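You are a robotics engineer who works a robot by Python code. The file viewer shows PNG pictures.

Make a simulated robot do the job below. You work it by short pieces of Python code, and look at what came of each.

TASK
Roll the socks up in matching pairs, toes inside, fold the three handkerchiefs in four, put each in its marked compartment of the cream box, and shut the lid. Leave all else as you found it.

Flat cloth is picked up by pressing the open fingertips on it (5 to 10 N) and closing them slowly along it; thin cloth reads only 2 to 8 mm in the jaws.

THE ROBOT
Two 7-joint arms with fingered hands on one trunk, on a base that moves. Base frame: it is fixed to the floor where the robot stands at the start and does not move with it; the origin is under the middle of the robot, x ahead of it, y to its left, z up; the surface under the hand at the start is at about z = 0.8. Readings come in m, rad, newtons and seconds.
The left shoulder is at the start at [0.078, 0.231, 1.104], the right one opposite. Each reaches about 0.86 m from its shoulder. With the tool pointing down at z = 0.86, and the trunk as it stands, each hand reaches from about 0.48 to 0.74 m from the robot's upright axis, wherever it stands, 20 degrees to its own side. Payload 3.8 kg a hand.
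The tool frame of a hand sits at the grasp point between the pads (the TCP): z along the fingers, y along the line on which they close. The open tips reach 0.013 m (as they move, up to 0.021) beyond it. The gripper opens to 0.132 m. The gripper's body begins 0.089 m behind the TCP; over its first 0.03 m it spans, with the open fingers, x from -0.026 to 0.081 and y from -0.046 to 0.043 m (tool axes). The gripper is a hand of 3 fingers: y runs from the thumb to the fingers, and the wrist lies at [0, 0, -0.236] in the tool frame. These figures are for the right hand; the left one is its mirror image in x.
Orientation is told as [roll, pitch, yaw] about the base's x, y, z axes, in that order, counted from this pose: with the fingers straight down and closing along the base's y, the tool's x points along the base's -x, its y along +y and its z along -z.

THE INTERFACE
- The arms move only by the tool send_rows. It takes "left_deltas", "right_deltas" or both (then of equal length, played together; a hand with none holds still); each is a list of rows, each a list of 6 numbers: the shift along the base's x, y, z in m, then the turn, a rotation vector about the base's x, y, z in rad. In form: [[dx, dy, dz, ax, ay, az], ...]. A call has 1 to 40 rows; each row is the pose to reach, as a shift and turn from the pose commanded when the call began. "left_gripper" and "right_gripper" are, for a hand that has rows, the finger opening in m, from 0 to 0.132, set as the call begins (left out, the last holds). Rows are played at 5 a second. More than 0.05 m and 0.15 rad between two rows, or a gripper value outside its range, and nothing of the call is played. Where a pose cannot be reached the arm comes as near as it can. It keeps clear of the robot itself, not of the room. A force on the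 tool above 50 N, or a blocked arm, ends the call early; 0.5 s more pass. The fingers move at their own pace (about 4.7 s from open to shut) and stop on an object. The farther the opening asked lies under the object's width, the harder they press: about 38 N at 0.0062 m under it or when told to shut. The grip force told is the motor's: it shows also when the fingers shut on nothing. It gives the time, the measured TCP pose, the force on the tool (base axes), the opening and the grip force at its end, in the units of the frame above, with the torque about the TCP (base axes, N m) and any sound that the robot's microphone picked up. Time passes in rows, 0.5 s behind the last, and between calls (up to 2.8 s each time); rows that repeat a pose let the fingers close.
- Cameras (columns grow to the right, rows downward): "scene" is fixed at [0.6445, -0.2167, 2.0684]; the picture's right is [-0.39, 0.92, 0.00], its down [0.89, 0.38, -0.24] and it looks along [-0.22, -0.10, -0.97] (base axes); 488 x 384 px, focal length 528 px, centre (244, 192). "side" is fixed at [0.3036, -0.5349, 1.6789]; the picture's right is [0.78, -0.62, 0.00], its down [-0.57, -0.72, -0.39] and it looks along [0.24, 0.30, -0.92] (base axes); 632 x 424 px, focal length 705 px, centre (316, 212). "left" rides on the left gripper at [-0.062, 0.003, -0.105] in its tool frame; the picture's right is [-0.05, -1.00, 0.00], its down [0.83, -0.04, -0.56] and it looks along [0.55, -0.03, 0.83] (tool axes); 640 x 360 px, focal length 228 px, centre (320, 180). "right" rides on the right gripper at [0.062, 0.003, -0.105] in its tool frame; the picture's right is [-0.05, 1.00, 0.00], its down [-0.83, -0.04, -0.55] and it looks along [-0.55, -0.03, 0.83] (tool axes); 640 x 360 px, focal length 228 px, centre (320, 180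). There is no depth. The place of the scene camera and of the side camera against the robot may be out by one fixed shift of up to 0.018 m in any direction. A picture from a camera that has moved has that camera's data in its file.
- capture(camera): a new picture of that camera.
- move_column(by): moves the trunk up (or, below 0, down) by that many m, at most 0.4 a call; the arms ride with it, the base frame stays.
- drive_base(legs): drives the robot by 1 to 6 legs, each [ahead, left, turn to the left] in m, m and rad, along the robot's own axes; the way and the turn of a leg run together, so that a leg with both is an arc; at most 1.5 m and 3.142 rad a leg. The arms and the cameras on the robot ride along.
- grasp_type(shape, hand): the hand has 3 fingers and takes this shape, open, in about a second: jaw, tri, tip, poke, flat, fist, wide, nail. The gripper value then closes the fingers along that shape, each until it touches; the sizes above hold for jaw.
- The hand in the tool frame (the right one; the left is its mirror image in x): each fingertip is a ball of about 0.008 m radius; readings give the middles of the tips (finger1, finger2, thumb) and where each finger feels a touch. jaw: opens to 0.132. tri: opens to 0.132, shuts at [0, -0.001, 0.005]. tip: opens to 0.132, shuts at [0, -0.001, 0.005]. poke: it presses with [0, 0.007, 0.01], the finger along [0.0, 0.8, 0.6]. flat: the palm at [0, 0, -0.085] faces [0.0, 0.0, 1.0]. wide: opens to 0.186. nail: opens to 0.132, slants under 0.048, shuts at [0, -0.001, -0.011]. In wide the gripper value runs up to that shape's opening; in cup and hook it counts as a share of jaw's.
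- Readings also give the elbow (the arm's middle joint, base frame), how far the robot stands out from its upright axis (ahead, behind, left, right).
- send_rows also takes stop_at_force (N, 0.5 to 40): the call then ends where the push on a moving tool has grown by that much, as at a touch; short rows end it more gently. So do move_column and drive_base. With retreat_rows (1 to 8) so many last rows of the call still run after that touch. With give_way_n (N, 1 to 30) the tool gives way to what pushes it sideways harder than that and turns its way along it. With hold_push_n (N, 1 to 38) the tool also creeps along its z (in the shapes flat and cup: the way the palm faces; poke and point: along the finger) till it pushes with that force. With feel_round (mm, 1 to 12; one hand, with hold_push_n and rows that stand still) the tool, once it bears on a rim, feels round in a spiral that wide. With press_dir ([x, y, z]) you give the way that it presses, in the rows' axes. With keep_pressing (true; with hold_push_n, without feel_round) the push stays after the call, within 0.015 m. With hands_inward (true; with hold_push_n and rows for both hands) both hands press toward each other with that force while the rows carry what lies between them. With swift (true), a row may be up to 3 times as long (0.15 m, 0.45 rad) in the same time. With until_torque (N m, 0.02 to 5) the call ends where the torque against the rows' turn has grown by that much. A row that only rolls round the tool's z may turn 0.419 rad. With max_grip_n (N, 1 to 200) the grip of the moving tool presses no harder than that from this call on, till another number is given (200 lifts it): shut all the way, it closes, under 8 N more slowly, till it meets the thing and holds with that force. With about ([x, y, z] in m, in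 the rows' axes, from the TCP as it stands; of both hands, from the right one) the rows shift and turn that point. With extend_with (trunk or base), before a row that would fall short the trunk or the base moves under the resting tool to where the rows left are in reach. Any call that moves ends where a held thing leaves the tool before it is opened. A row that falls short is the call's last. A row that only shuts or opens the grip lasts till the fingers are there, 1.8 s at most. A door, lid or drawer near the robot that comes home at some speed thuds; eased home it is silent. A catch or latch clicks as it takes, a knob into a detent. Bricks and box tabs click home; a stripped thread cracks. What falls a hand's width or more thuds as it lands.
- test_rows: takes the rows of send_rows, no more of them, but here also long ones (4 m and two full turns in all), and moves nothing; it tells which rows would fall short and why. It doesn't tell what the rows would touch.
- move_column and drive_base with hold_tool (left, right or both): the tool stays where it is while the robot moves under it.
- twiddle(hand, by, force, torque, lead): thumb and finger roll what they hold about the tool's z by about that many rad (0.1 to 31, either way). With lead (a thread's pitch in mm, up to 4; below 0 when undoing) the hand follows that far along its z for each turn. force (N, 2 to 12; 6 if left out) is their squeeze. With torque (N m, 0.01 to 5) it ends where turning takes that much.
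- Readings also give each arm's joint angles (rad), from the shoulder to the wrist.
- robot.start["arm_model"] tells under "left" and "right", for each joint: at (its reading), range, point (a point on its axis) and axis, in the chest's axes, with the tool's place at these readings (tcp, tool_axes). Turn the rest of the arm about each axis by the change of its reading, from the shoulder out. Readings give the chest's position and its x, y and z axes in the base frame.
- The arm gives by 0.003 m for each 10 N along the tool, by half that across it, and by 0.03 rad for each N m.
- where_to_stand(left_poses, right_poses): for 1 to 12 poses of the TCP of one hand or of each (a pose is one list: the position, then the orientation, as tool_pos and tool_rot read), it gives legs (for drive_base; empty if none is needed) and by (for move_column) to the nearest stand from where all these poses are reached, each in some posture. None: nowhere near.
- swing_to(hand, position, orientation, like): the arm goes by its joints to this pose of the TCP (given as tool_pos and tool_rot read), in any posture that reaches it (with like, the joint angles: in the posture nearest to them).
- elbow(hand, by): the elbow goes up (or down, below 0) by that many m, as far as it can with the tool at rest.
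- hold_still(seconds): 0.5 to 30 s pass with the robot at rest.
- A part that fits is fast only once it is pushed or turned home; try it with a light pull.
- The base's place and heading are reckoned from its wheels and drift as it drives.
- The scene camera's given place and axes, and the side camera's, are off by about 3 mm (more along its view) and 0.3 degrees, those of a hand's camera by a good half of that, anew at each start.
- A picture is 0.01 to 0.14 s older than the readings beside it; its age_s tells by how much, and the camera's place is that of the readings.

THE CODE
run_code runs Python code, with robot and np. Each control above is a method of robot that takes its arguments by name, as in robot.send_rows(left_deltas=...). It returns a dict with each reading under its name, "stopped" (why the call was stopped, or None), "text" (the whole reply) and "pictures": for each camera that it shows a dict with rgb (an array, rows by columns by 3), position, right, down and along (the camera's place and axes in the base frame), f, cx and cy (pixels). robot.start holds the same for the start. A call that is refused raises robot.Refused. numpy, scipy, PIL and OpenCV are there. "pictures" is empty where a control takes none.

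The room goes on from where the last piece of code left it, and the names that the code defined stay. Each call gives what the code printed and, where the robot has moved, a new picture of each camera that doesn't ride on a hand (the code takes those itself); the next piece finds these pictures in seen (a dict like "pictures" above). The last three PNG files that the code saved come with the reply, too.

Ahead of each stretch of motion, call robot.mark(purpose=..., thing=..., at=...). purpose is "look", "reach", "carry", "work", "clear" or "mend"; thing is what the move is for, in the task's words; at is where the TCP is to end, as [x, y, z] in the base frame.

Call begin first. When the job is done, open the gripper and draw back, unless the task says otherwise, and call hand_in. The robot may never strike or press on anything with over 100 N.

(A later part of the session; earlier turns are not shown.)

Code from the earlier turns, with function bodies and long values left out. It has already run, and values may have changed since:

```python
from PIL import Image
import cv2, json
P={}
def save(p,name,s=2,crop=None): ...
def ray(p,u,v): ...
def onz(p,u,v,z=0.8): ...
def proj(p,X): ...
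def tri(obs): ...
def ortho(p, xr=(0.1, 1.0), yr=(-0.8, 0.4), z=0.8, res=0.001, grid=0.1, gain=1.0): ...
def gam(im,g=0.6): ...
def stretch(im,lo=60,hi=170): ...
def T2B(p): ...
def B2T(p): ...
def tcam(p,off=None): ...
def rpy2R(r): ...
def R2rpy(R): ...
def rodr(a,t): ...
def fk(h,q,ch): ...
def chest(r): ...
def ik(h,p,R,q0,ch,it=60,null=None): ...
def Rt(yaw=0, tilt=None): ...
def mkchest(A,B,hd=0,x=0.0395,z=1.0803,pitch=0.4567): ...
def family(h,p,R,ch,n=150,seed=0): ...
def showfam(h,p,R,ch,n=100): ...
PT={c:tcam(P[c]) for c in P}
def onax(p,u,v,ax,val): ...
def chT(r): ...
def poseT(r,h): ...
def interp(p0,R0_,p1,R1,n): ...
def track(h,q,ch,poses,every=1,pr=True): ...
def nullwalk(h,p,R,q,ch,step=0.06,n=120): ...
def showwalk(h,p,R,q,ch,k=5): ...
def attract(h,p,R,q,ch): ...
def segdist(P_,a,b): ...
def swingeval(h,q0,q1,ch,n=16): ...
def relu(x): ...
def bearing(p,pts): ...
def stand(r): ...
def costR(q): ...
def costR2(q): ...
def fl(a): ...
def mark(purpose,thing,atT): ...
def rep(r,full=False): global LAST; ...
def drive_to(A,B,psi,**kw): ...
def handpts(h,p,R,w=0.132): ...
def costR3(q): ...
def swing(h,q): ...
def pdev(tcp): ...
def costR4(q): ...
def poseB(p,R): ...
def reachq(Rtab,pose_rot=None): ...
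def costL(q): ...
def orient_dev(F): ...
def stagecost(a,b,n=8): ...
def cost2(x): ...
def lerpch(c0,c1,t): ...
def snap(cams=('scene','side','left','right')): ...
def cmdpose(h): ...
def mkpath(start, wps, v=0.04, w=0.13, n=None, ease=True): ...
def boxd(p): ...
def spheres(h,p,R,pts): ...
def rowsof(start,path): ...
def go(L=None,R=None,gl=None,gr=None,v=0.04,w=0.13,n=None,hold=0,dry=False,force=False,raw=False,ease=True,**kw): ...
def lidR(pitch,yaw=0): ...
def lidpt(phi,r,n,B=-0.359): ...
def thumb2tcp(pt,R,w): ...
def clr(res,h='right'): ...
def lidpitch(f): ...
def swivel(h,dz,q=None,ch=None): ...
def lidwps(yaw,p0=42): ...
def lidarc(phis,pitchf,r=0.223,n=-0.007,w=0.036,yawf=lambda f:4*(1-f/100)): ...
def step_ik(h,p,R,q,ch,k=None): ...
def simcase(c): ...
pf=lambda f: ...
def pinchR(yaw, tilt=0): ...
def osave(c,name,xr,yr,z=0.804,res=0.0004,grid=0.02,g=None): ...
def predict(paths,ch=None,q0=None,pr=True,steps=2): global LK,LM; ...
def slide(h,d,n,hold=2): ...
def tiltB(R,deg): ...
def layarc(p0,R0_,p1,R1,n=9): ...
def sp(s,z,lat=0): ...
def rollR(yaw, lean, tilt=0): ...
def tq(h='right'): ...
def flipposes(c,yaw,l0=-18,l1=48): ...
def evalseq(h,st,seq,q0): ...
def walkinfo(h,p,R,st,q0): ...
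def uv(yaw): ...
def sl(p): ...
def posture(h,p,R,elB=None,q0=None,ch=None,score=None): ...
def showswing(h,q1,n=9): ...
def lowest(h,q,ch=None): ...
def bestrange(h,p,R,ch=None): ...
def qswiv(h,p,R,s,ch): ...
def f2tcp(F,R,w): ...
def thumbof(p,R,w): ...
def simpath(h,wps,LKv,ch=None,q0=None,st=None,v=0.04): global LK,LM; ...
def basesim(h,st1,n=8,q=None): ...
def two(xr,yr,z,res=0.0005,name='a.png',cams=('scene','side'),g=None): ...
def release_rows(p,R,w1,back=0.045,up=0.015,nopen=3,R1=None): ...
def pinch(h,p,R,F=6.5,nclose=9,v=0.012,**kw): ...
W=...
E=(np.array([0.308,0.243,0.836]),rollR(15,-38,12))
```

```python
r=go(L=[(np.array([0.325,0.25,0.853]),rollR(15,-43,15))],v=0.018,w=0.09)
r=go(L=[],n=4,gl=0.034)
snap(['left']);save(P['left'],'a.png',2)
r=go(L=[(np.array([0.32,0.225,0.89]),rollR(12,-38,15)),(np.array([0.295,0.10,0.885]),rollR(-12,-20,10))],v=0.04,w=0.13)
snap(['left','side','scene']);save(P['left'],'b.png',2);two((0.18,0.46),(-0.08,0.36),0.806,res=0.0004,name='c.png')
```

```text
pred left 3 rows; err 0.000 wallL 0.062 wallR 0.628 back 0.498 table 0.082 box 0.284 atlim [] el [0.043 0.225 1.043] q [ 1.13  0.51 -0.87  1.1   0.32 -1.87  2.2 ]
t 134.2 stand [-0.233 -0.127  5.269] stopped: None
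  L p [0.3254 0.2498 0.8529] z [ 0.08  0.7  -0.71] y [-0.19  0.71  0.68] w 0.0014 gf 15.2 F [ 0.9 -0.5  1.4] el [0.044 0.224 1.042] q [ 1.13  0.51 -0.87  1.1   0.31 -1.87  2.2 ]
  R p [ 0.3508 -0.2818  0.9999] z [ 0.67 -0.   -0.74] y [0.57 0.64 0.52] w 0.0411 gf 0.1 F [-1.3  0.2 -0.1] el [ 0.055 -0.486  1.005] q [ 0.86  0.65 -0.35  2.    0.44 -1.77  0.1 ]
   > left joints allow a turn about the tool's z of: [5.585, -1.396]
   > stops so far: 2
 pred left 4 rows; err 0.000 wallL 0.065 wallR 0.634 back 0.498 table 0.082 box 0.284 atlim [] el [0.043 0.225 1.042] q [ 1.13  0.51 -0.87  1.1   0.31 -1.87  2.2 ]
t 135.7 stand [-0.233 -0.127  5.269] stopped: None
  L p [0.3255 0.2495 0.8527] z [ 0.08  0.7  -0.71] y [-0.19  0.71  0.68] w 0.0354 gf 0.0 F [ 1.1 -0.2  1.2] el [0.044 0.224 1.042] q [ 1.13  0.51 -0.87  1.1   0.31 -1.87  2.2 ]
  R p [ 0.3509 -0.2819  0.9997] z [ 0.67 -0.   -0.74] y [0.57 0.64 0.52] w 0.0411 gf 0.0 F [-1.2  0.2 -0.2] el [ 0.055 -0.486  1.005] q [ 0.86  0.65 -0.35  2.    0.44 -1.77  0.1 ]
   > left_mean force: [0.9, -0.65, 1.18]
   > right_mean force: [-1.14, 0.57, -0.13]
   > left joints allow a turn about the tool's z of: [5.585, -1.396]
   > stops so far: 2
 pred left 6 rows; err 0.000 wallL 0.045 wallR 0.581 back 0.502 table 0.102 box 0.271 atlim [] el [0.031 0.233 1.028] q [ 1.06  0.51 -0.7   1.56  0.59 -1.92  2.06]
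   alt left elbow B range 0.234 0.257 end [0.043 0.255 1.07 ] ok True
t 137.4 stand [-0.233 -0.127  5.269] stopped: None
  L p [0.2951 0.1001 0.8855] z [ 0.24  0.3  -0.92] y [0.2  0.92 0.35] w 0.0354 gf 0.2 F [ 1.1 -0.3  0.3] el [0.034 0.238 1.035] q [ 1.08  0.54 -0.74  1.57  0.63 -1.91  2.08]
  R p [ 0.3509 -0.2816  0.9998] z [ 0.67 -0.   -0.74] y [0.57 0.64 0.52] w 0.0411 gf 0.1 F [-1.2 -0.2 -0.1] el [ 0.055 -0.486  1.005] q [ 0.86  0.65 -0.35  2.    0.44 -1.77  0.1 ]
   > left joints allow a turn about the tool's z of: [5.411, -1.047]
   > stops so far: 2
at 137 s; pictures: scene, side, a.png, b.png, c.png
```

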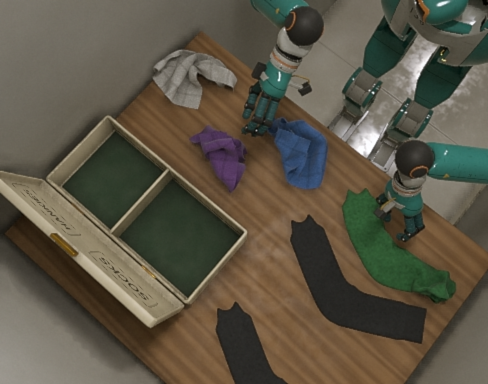

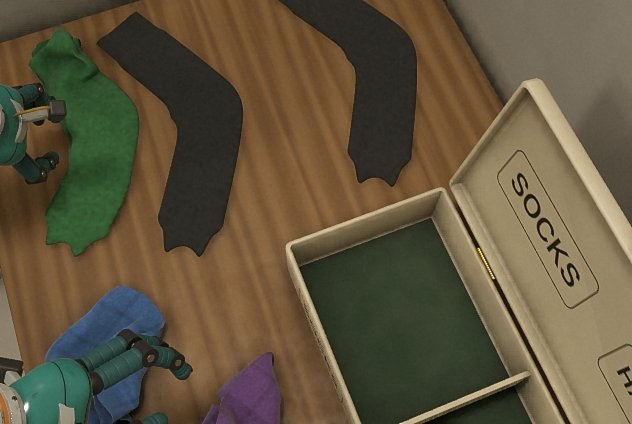

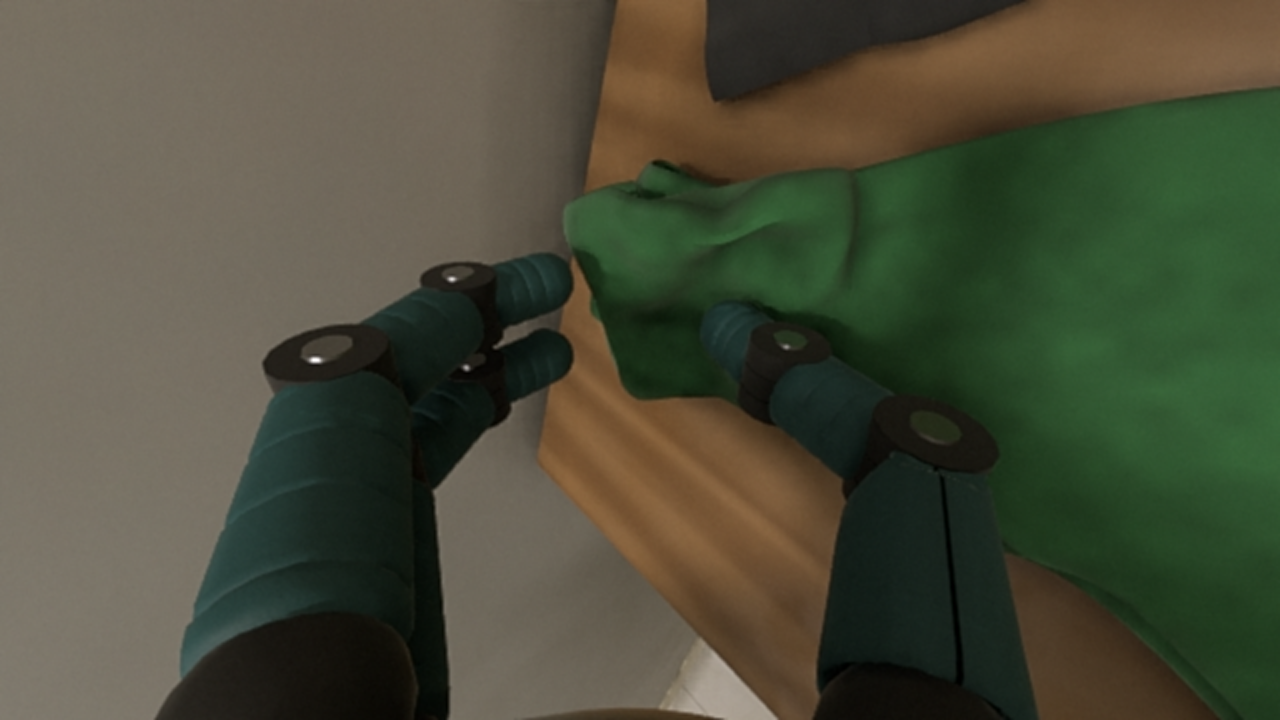

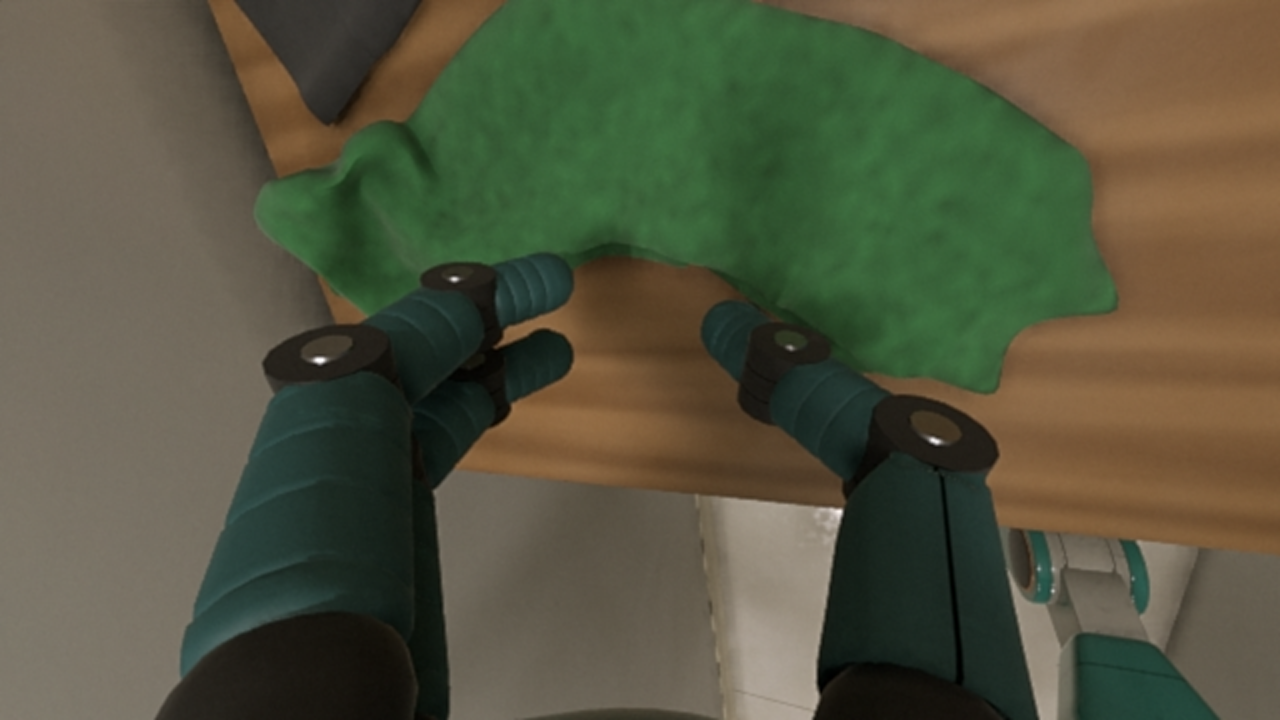

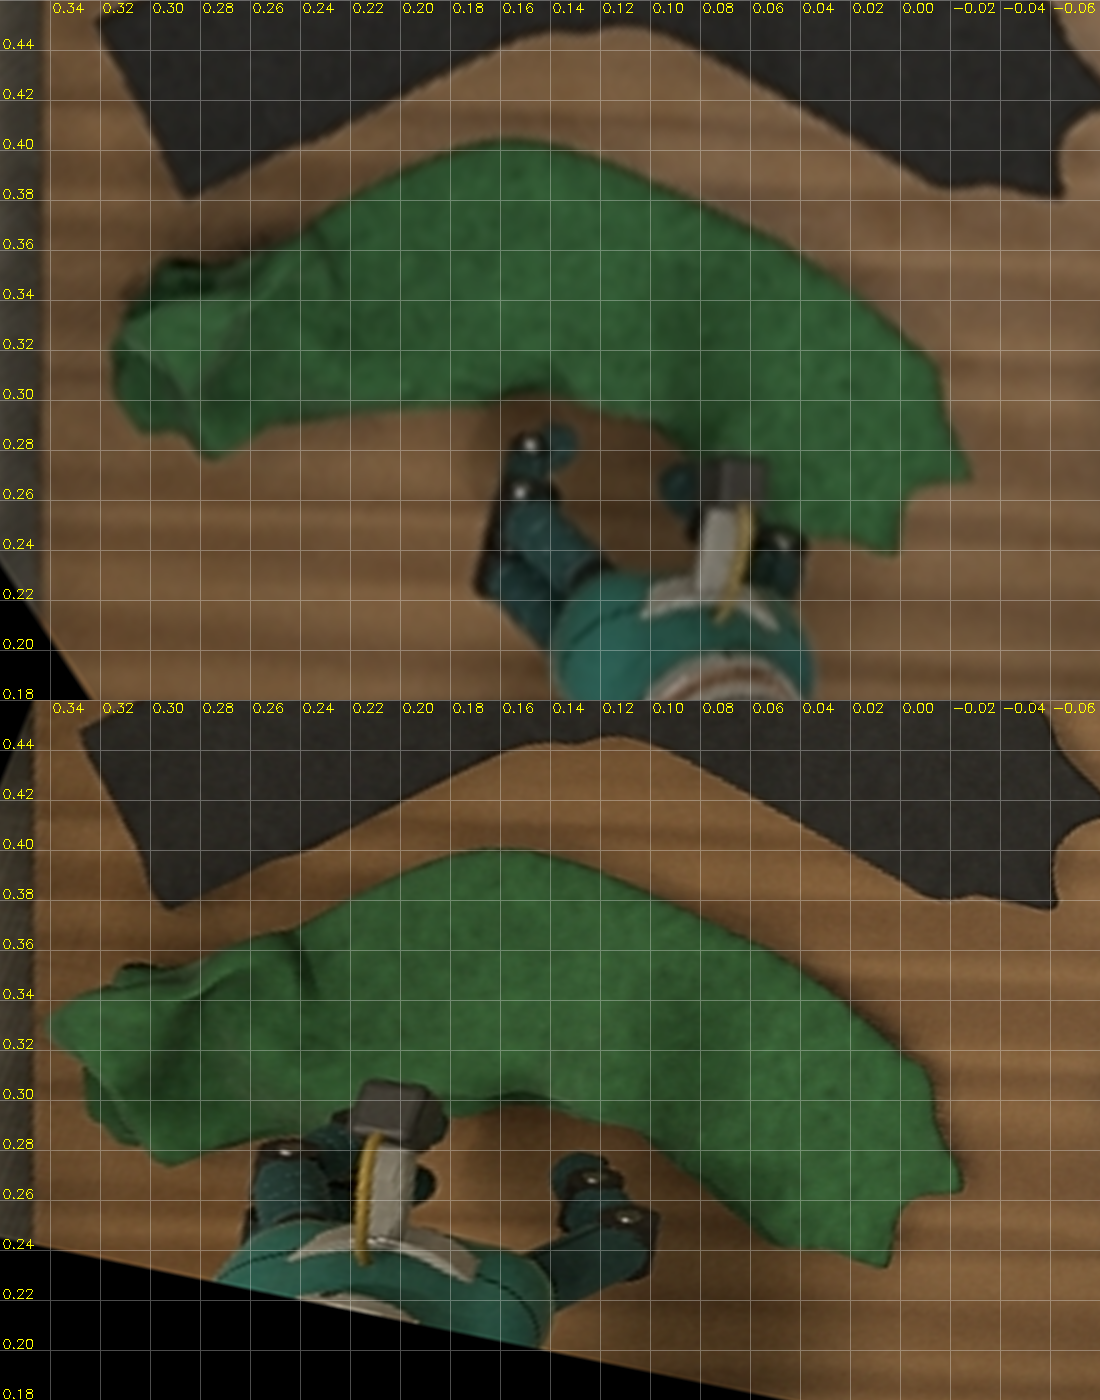

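```python
C0=np.array([0.260,-0.005]);uf=np.array([np.cos(np.radians(50)),np.sin(np.radians(50))])
mark('reach','green socks: toes',sp(0.02,0.82))
r=go(L=[(sp(0.022,0.85),rollR(-40,-4))],v=0.035,w=0.12,gl=0.042)
snap(['left']);save(P['left'],'a.png',2);osave('left','b.png',(0.21,0.37),(-0.07,0.12),z=0.806,res=0.0002,g=0.8)
```

```text
pred left 6 rows; err 0.000 wallL 0.055 wallR 0.547 back 0.549 table 0.111 box 0.218 atlim [] el [0.047 0.198 1.031] q [ 1.12  0.41 -0.75  1.38  0.88 -1.82  1.68]
   alt left elbow B range 0.211 0.241 end [0.055 0.211 1.056] ok True
t 139.0 stand [-0.233 -0.127  5.269] stopped: None
  L p [0.2742 0.0116 0.8513] z [ 0.04  0.05 -1.  ] y [0.64 0.77 0.07] w 0.0425 gf 0.0 F [ 0.3 -0.1  0.4] el [0.049 0.202 1.039] q [ 1.14  0.44 -0.79  1.38  0.93 -1.8   1.7 ]
  R p [ 0.3509 -0.2818  0.9998] z [ 0.67 -0.   -0.74] y [0.57 0.64 0.52] w 0.0411 gf 0.0 F [-1.4  0.  -0.3] el [ 0.055 -0.486  1.005] q [ 0.86  0.65 -0.35  2.    0.44 -1.77  0.1 ]
   > left joints allow a turn about the tool's z of: [4.887, -1.571]
   > stops so far: 2
at 139 s; pictures: scene, side, a.png, b.png
```

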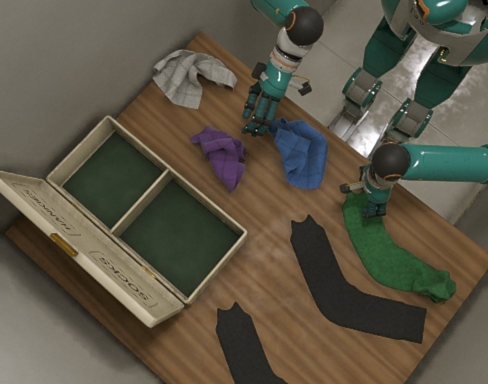

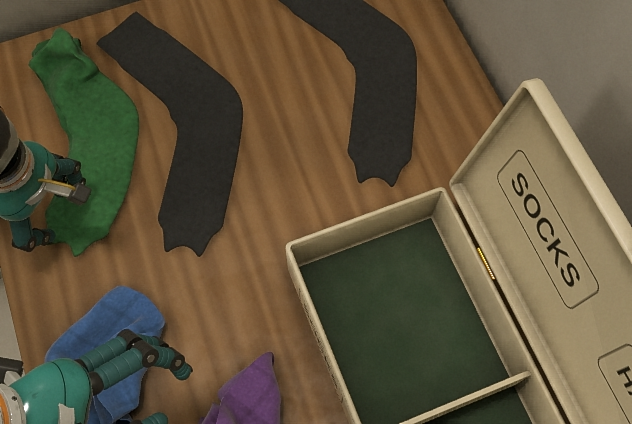

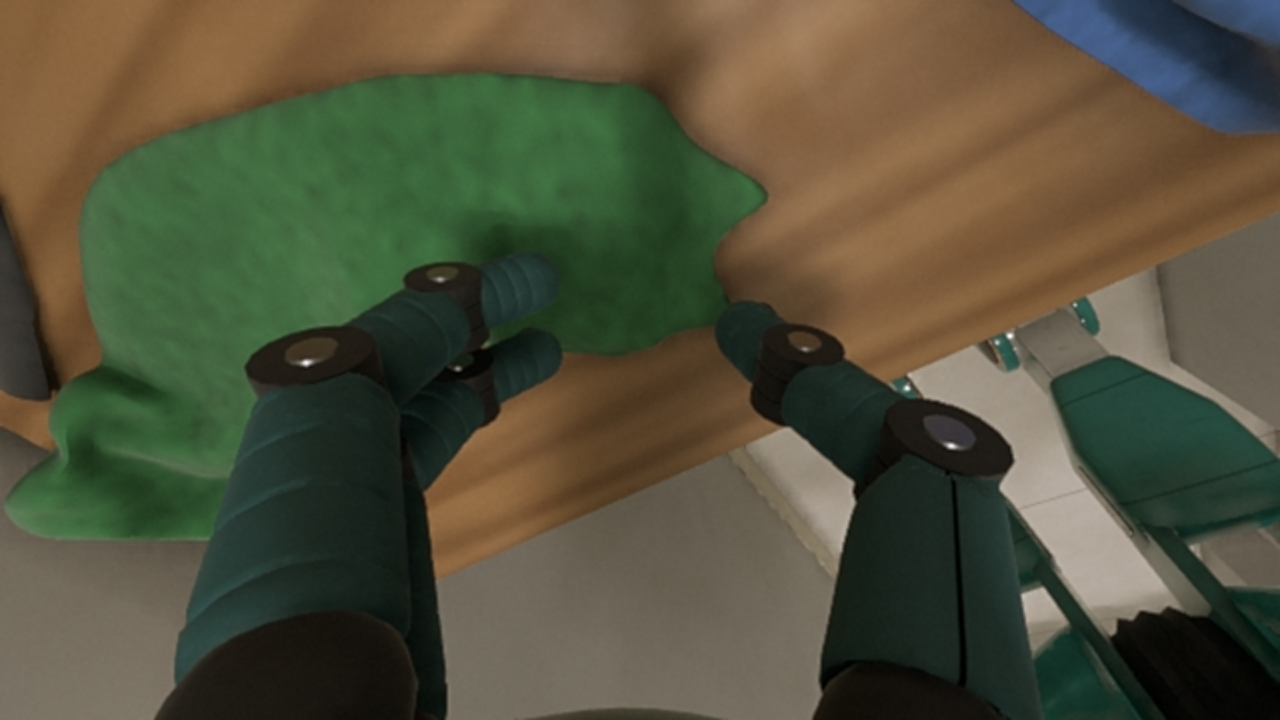

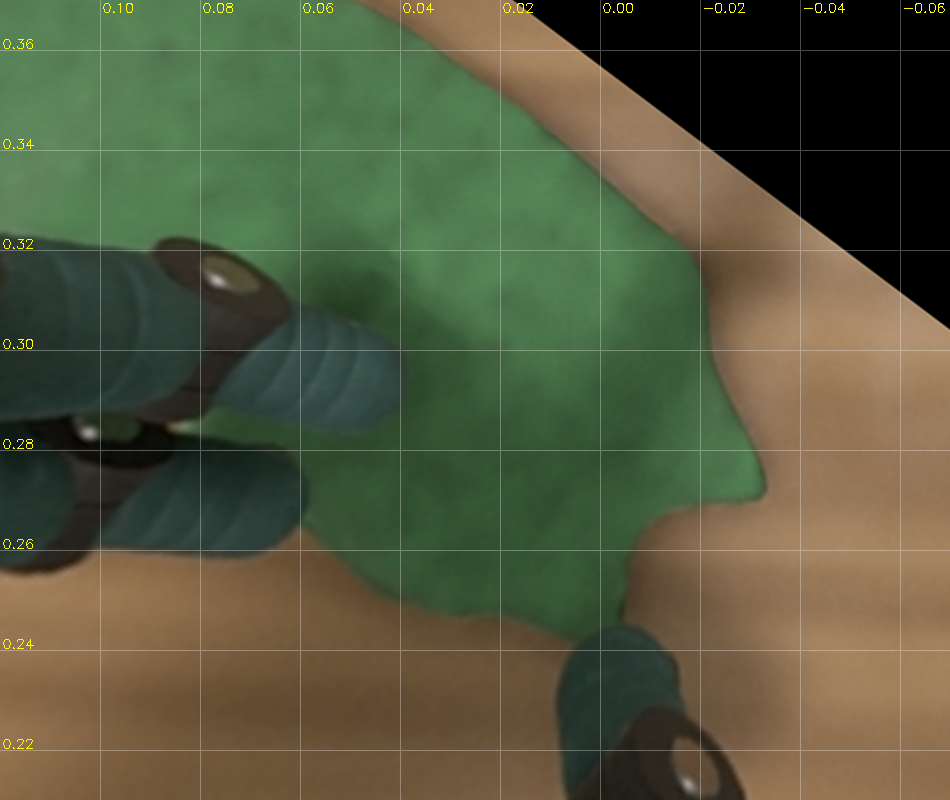

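```python
def enh(c,xr,yr,z,res,name,lo=1,hi=99,n=4,ch=1,sig=0):
    acc=[]
    for i in range(n):
        snap([c]);acc.append(PT[c]['rgb'].astype(float))
    p=dict(PT[c]);p['rgb']=np.mean(acc,0).astype(np.float32)
    im=ortho(p,xr=xr,yr=yr,z=z,res=res,grid=0)
    g=im[...,ch];m=(im[...,1]>im[...,0]*1.2)&(im[...,1]>im[...,2]*1.25)
    if sig: g=cv2.GaussianBlur(g,(0,0),sig)
    a,b=np.percentile(g[m],[lo,hi]);o=np.clip((g-a)/(b-a),0,1)*255
    return o.astype(np.uint8)
a=enh('left',(0.21,0.37),(-0.07,0.12),0.806,0.0003,'');b=enh('side',(0.21,0.37),(-0.07,0.12),0.806,0.0003,'')
Image.fromarray(np.hstack([a,b])).save('a.png')
```

```text
at 139 s; pictures: a.png
```

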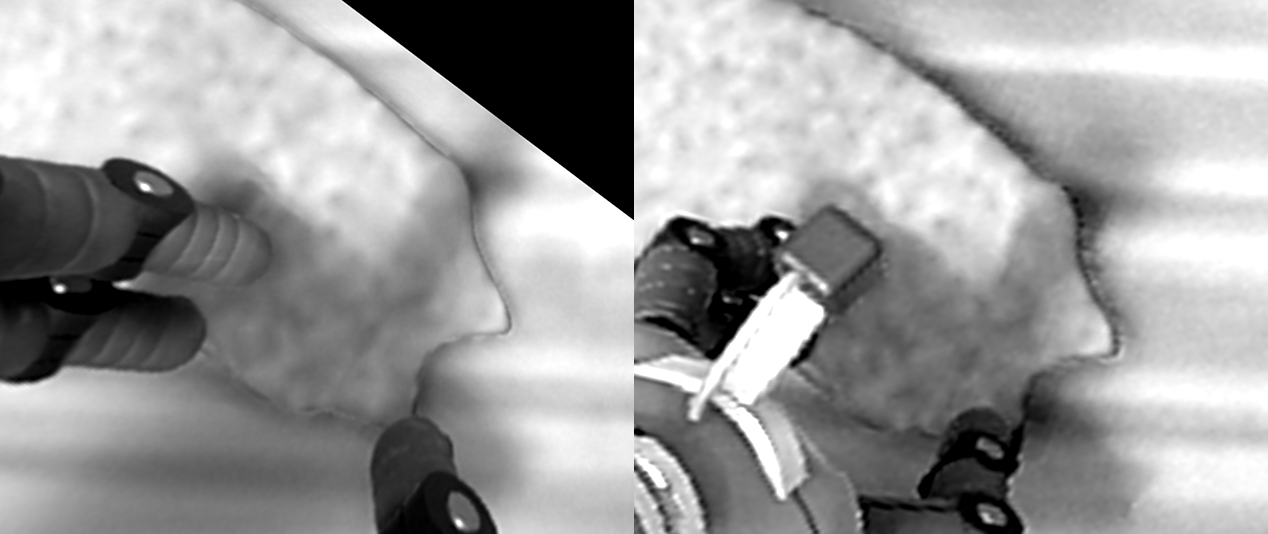

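```python
C0=np.array([0.263,-0.008])
Rg=rollR(-40,-4)
r=go(L=[(sp(0.026,0.8205),Rg)],v=0.014)
r=go(L=[],n=3,hold_push_n=6);print(tq('left'),[l for l in r['text'].split('\n') if 'left_touch' in l])
mark('work','green socks: first fold at the toes',sp(0.06,0.83))
p0=cmdpose('left')[0];rows=[(p0+np.r_[uf*0.0005*k,0],Rg) for k in range(1,7)]
F=rows[-1][0]+Rg@np.array([0,0.011,0.005])
for l_,w_ in [(2,0.005),(8,0.002),(12,0.0),(12,0.0),(12,0.0)]:
    R=rollR(-40,l_);rows.append((f2tcp(F-np.r_[uf*(0.005-w_)/2,0],R,w_),R))
r=go(L=rows,raw=True,gl=0.0,hold_push_n=6)
snap(['left','side']);save(P['left'],'a.png',2);save(P['side'],'b.png',5,(0,130,200,290))
```

```text
pred left 4 rows; err 0.000 wallL 0.089 wallR 0.547 back 0.553 table 0.081 box 0.206 atlim [] el [0.046 0.196 1.03 ] q [ 1.12  0.41 -0.82  1.31  0.9  -1.72  1.67]
t 140.1 stand [-0.233 -0.127  5.269] stopped: None
  L p [0.2797 0.0119 0.8197] z [ 0.04  0.05 -1.  ] y [0.64 0.76 0.07] w 0.0425 gf 0.2 F [ 0.1 -0.2  1. ] el [0.046 0.196 1.029] q [ 1.12  0.41 -0.81  1.31  0.9  -1.73  1.66]
  R p [ 0.3508 -0.2819  0.9998] z [ 0.67 -0.   -0.74] y [0.57 0.64 0.52] w 0.0411 gf 0.0 F [-1.4  0.  -0.3] el [ 0.055 -0.486  1.005] q [ 0.86  0.65 -0.35  2.    0.44 -1.77  0.1 ]
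   > left joints allow a turn about the tool's z of: [4.712, -2.094]
   > stops so far: 2
 pred left 3 rows; err 0.000 wallL 0.094 wallR 0.547 back 0.553 table 0.080 box 0.206 atlim [] el [0.046 0.196 1.029] q [ 1.12  0.41 -0.81  1.31  0.89 -1.72  1.66]
t 141.1 stand [-0.233 -0.127  5.269] stopped: None
  L p [0.2799 0.0122 0.8191] z [ 0.04  0.05 -1.  ] y [0.64 0.76 0.07] w 0.0428 gf 0.1 F [-0.7  0.1  5.3] el [0.046 0.196 1.029] q [ 1.12  0.41 -0.81  1.31  0.89 -1.72  1.66]
  R p [ 0.3506 -0.282   0.9994] z [ 0.67 -0.   -0.74] y [0.57 0.64 0.51] w 0.0411 gf 0.1 F [-1.1 -0.  -0.3] el [ 0.055 -0.486  1.005] q [ 0.86  0.65 -0.35  2.    0.44 -1.77  0.1 ]
   > left_mean force: [-0.53, 0.14, 3.83]
   > left_touch: [-, -, [-0.0051, -0.0335, 0.0138]]
   > right_mean force: [-1.24, 0.42, -0.36]
   > left joints allow a turn about the tool's z of: [4.712, -2.094]
   > stops so far: 2
[0.034 0.057 0.014] ['left_touch: [-, -, [-0.0051, -0.0335, 0.0138]]']
 pred left 11 rows; err 0.000 wallL 0.094 wallR 0.548 back 0.529 table 0.078 box 0.200 atlim [] el [0.051 0.192 1.036] q [ 1.14  0.4  -0.69  1.07  1.1  -1.71  1.46]
t 143.9 stand [-0.233 -0.127  5.269] stopped: None
  L p [0.285  0.0171 0.8209] z [-0.12 -0.16 -0.98] y [ 0.63  0.75 -0.2 ] w 0.0000 gf 11.1 F [1.2 1.6 5.6] el [0.05  0.194 1.035] q [ 1.13  0.4  -0.68  1.09  1.09 -1.71  1.46]
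  R p [ 0.3507 -0.2818  0.9996] z [ 0.67 -0.   -0.74] y [0.57 0.64 0.51] w 0.0411 gf 0.0 F [-1.3  0.1 -0.3] el [ 0.055 -0.486  1.005] q [ 0.86  0.65 -0.35  2.    0.44 -1.77  0.1 ]
   > left_mean force: [1.49, 1.48, 7.18]
   > right_mean force: [-1.16, 0.45, -0.28]
   > left joints allow a turn about the tool's z of: [4.538, -2.269]
   > stops so far: 2
at 144 s; pictures: scene, side, a.png, b.png
```

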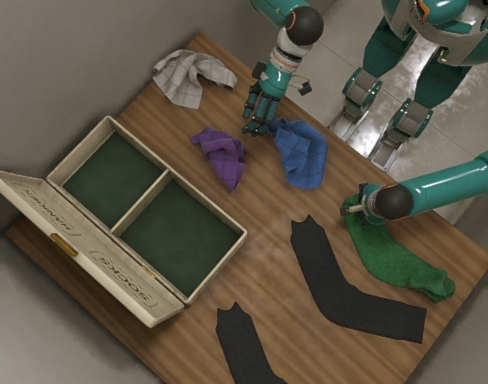

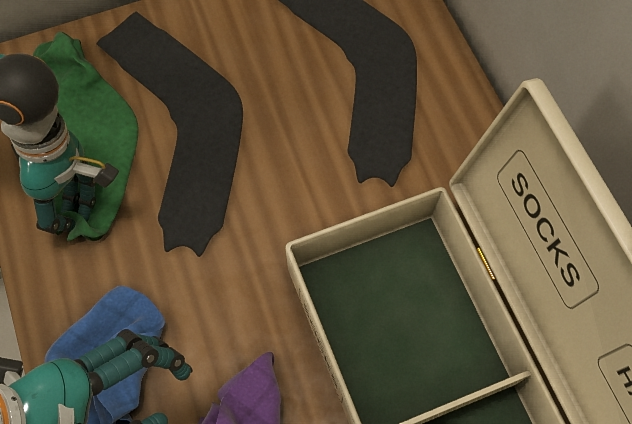

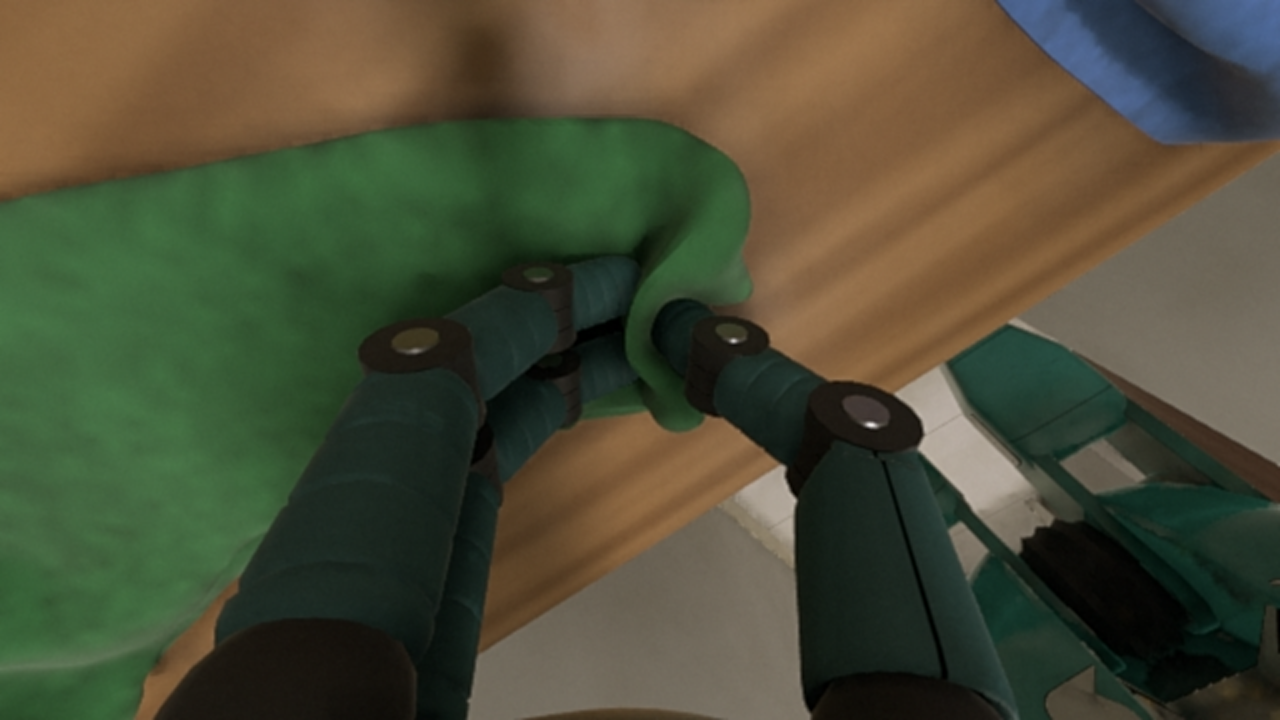

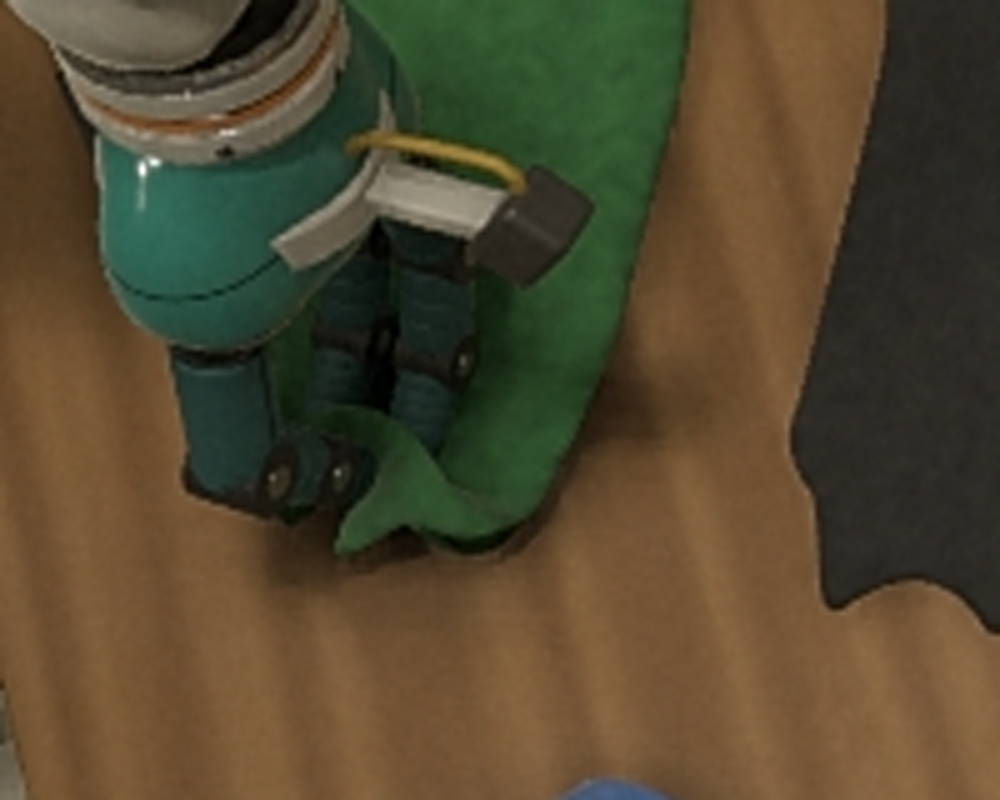

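```python
r=go(L=[(sp(0.035,0.855),rollR(-38,28))],v=0.014,w=0.09)
snap(['left','side']);save(P['left'],'a.png',2);save(P['side'],'b.png',5,(0,130,200,290))
```

```text
pred left 5 rows; err 0.000 wallL 0.097 wallR 0.579 back 0.491 table 0.082 box 0.202 atlim [] el [0.065 0.182 1.06 ] q [ 1.22  0.38 -0.56  0.81  1.28 -1.8   1.31]
t 145.7 stand [-0.233 -0.127  5.269] stopped: None
  L p [0.2855 0.0187 0.8549] z [-0.3  -0.37 -0.88] y [ 0.54  0.7  -0.47] w 0.0000 gf 15.0 F [-1.   1.3 -0.1] el [0.066 0.18  1.061] q [ 1.22  0.37 -0.56  0.79  1.28 -1.8   1.31]
  R p [ 0.3509 -0.2819  1.0001] z [ 0.67 -0.   -0.74] y [0.57 0.64 0.52] w 0.0411 gf 0.1 F [-1.1 -0.  -0.3] el [ 0.055 -0.486  1.005] q [ 0.86  0.65 -0.35  2.    0.44 -1.77  0.1 ]
   > left joints allow a turn about the tool's z of: [4.189, -1.745]
   > stops so far: 2
at 146 s; pictures: scene, side, a.png, b.png
```

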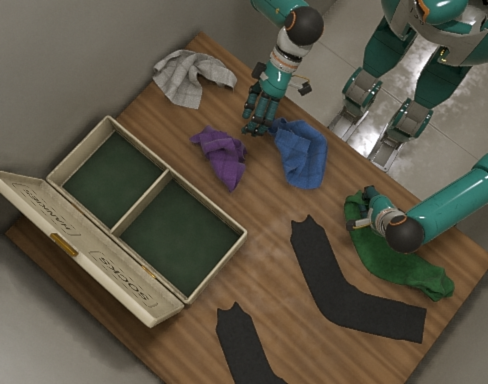

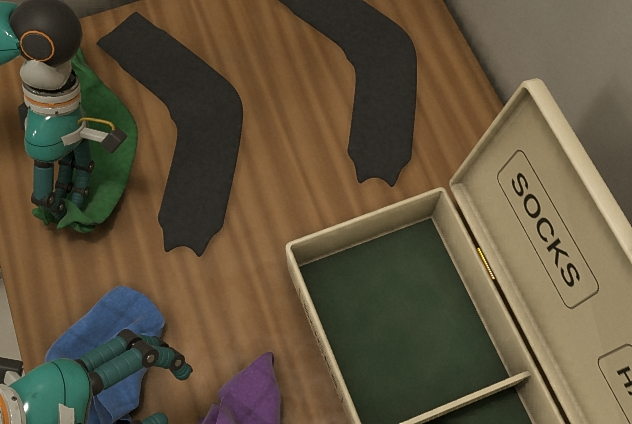

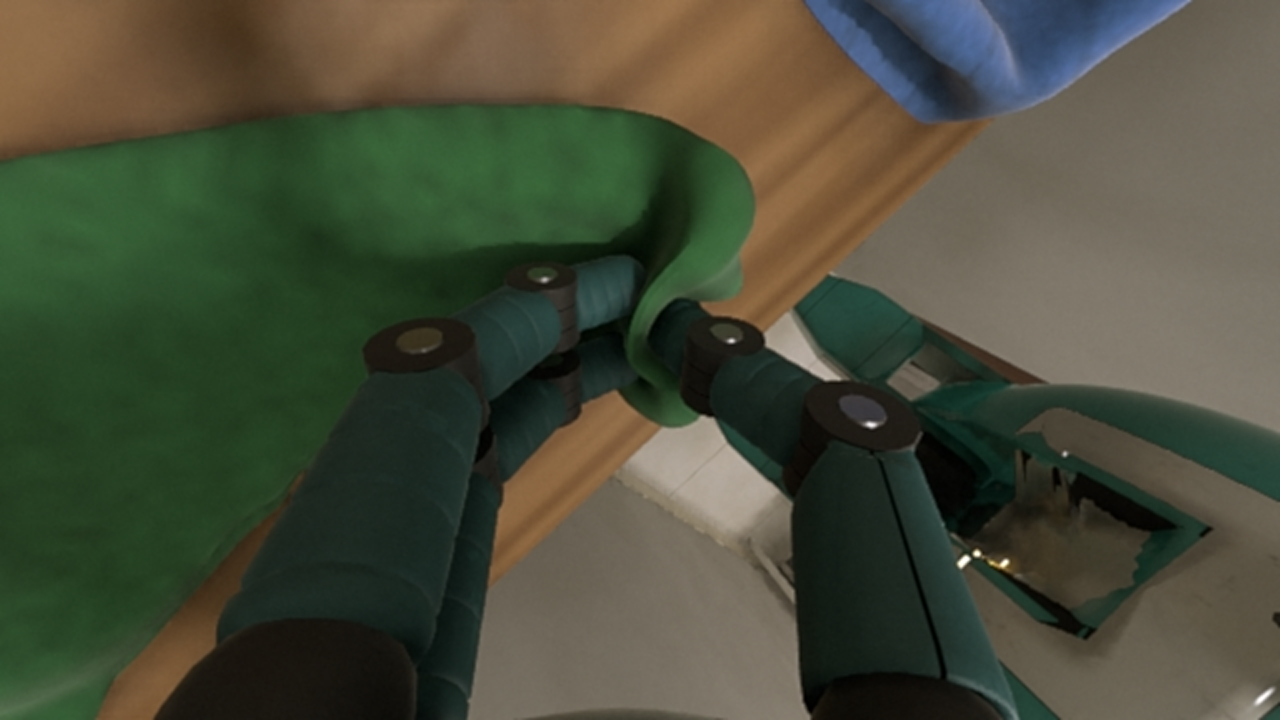

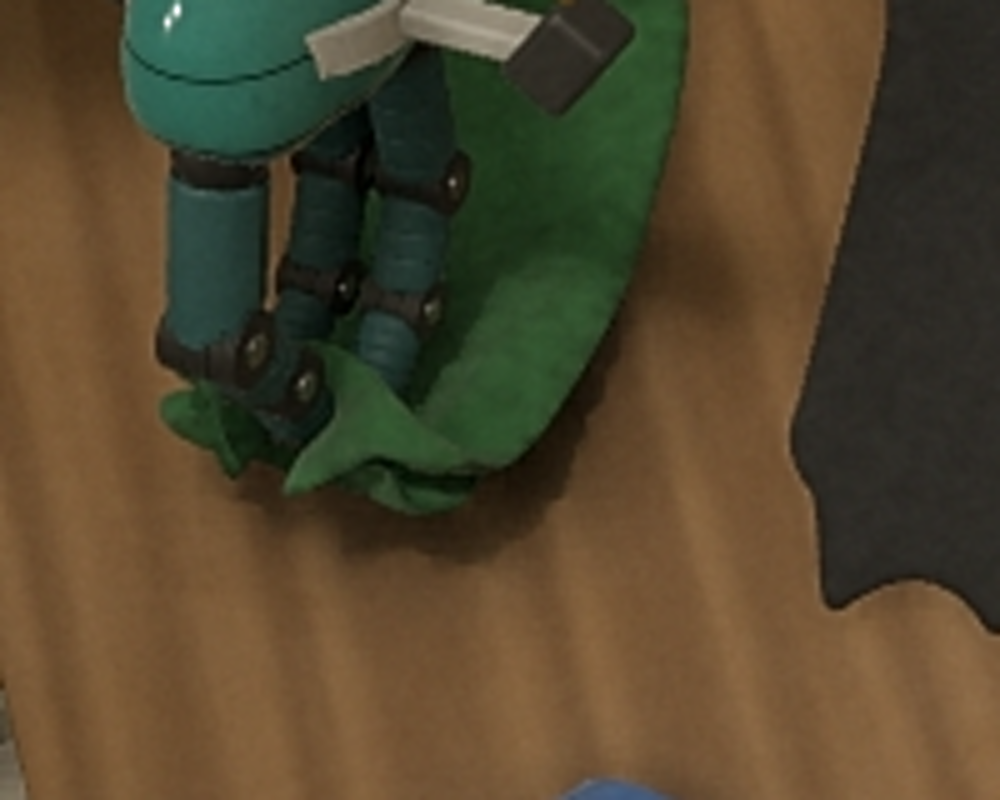

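```python
r=go(L=[(sp(0.058,0.848,-0.002),rollR(-34,40)),(sp(0.074,0.830,-0.004),rollR(-31,46))],v=0.012,w=0.08)
snap(['left','side']);save(P['left'],'a.png',2);save(P['side'],'b.png',5,(0,120,200,280))
```

```text
pred left 6 rows; err 0.031 wallL 0.109 wallR 0.609 back 0.468 table 0.057 box 0.211 atlim [np.int64(4)] el [0.074 0.179 1.081] q [ 1.4   0.31 -0.69  0.05  1.61 -1.77  0.91]
 test: ['left hand would fall short: row 4, 5, 6 (row 4: the arm is stretched; short by 0.012 m and 0.087 rad; the last pose is in reach with the trunk moved by -0.1 m; with extend_with the robot looks for a place from which the rows are in reach)']
NOT SENT
at 146 s; pictures: scene, side, a.png, b.png
```

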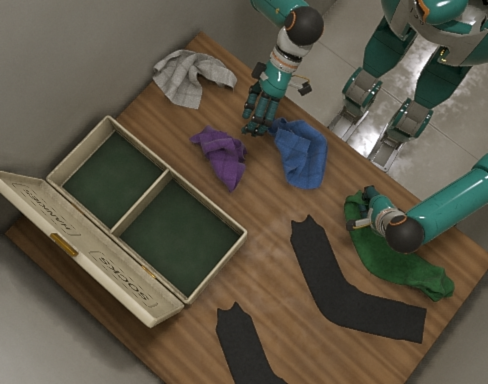

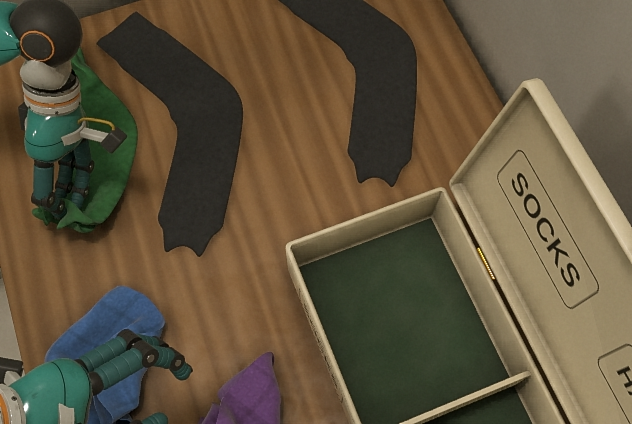

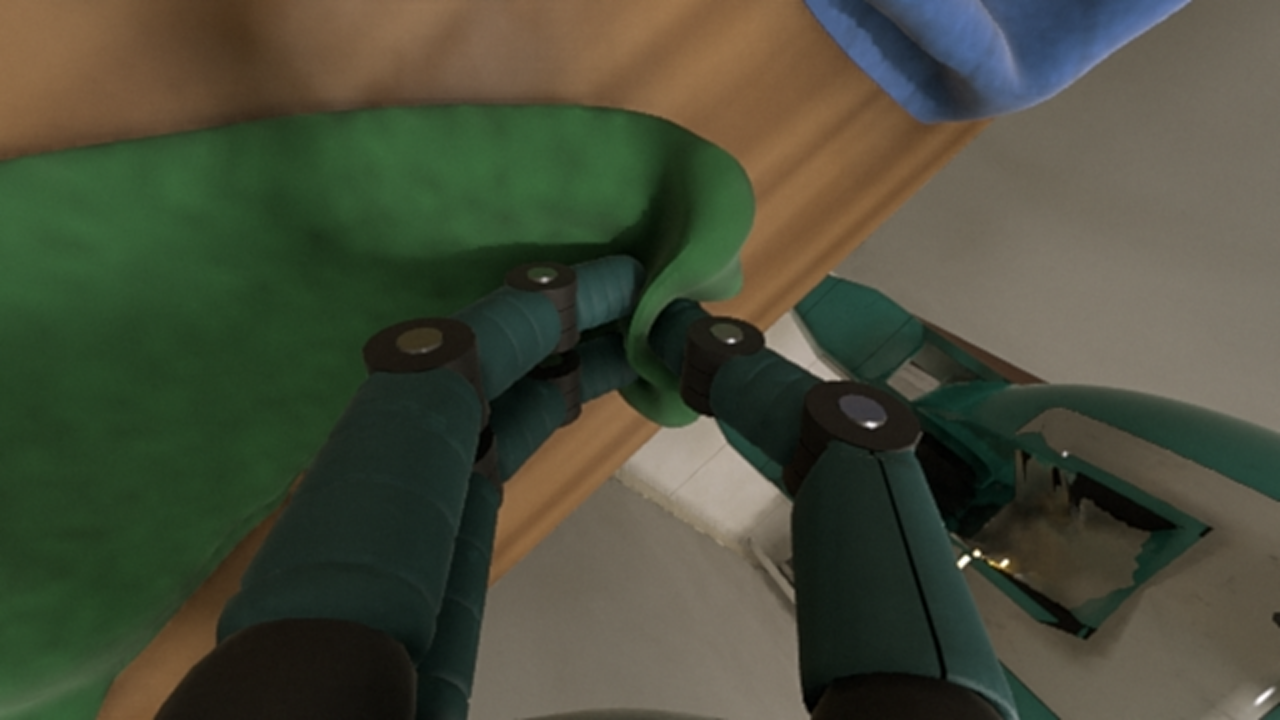

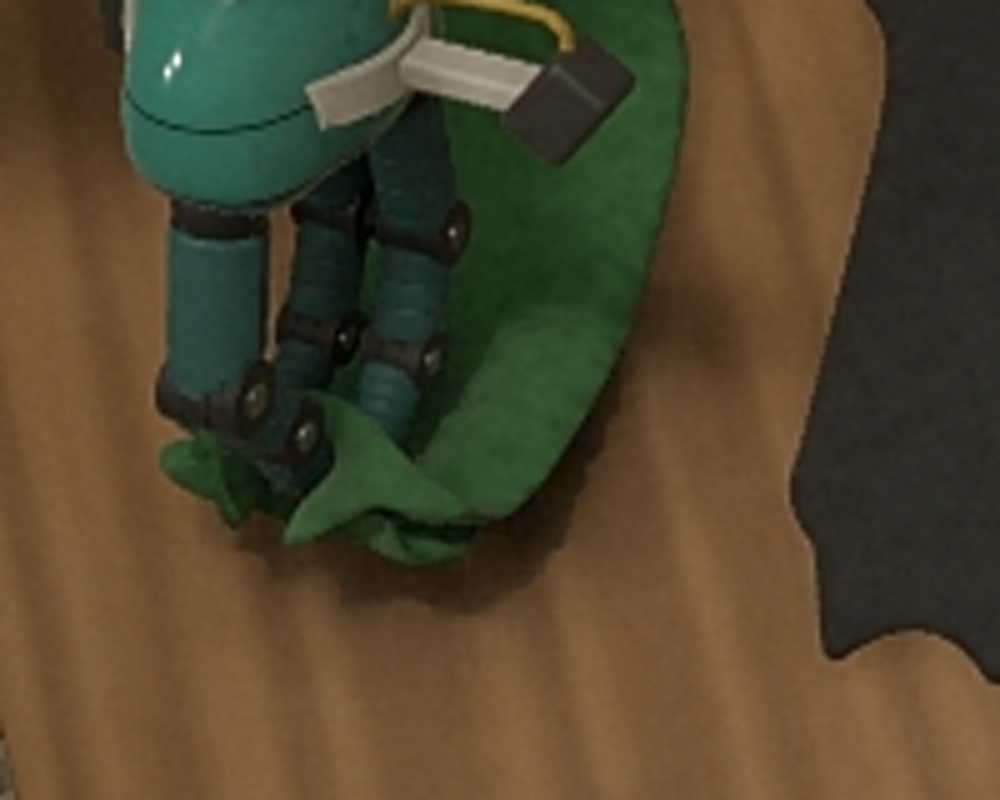

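```python
for yw,ln,tl in [(-26,44,8),(-24,44,10),(-28,42,12)]:
    W=[(sp(0.056,0.848,-0.003),rollR((yw-38)/2,38,tl/2)),(sp(0.072,0.831,-0.006),rollR(yw,ln,tl)),(sp(0.095,0.845,-0.012),rollR(yw,ln,tl+3))]
    ok,o=simpath('left',W,0,v=0.012);print(yw,ln,tl,ok,[float(x[0][3].round(2)) for x in o],[float(x[0][5].round(2)) for x in o],o[-1][2][3].round(3))
```

```text
-26 44 8 True [0.76, 0.69, 0.63, 0.61, 0.59, 0.59, 0.6, 0.61] [-1.79, -1.77, -1.74, -1.7, -1.67, -1.66, -1.67, -1.67] [0.049 0.219 1.048]
-24 44 10 True [0.77, 0.73, 0.71, 0.72, 0.75, 0.74, 0.75, 0.76] [-1.79, -1.76, -1.72, -1.68, -1.63, -1.62, -1.63, -1.63] [0.033 0.232 1.029]
-28 42 12 True [0.77, 0.72, 0.7, 0.73, 0.76, 0.76, 0.76, 0.77] [-1.79, -1.76, -1.72, -1.68, -1.63, -1.63, -1.63, -1.63] [0.034 0.232 1.031]
at 146 s; pictures: scene, side
```

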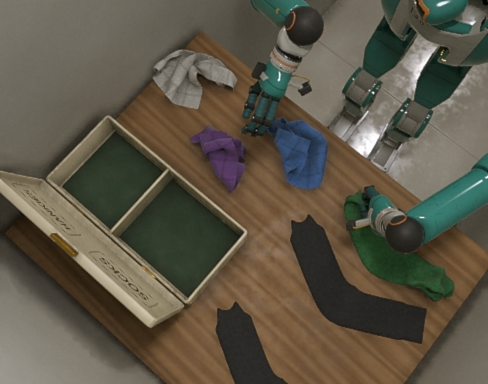

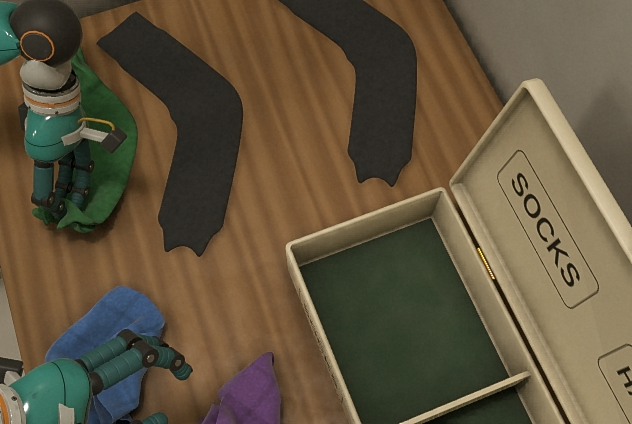

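```python
r=go(L=[(sp(0.056,0.848,-0.002),rollR(-33,38,6)),(sp(0.072,0.831,-0.004),rollR(-28,44,11))],v=0.012,w=0.08)
snap(['left','side']);save(P['left'],'a.png',2);save(P['side'],'b.png',5,(0,120,200,280))
```

```text
pred left 7 rows; err 0.000 wallL 0.080 wallR 0.609 back 0.489 table 0.060 box 0.213 atlim [] el [0.045 0.21  1.036] q [ 1.11  0.42 -0.36  0.65  1.43 -1.65  1.22]
t 147.5 stand [-0.233 -0.127  5.269] stopped: None
  L p [0.3058 0.0499 0.8306] z [-0.16 -0.69 -0.71] y [ 0.34  0.63 -0.69] w 0.0000 gf 15.3 F [-1.4  1.1  0.3] el [0.046 0.209 1.036] q [ 1.11  0.42 -0.35  0.64  1.42 -1.66  1.22]
  R p [ 0.3508 -0.2819  1.    ] z [ 0.67 -0.   -0.74] y [0.57 0.64 0.52] w 0.0411 gf 0.0 F [-1.  -0.  -0.5] el [ 0.055 -0.486  1.005] q [ 0.86  0.65 -0.35  2.    0.44 -1.77  0.1 ]
   > left joints allow a turn about the tool's z of: [4.189, -1.745]
   > stops so far: 2
at 148 s; pictures: scene, side, a.png, b.png
```

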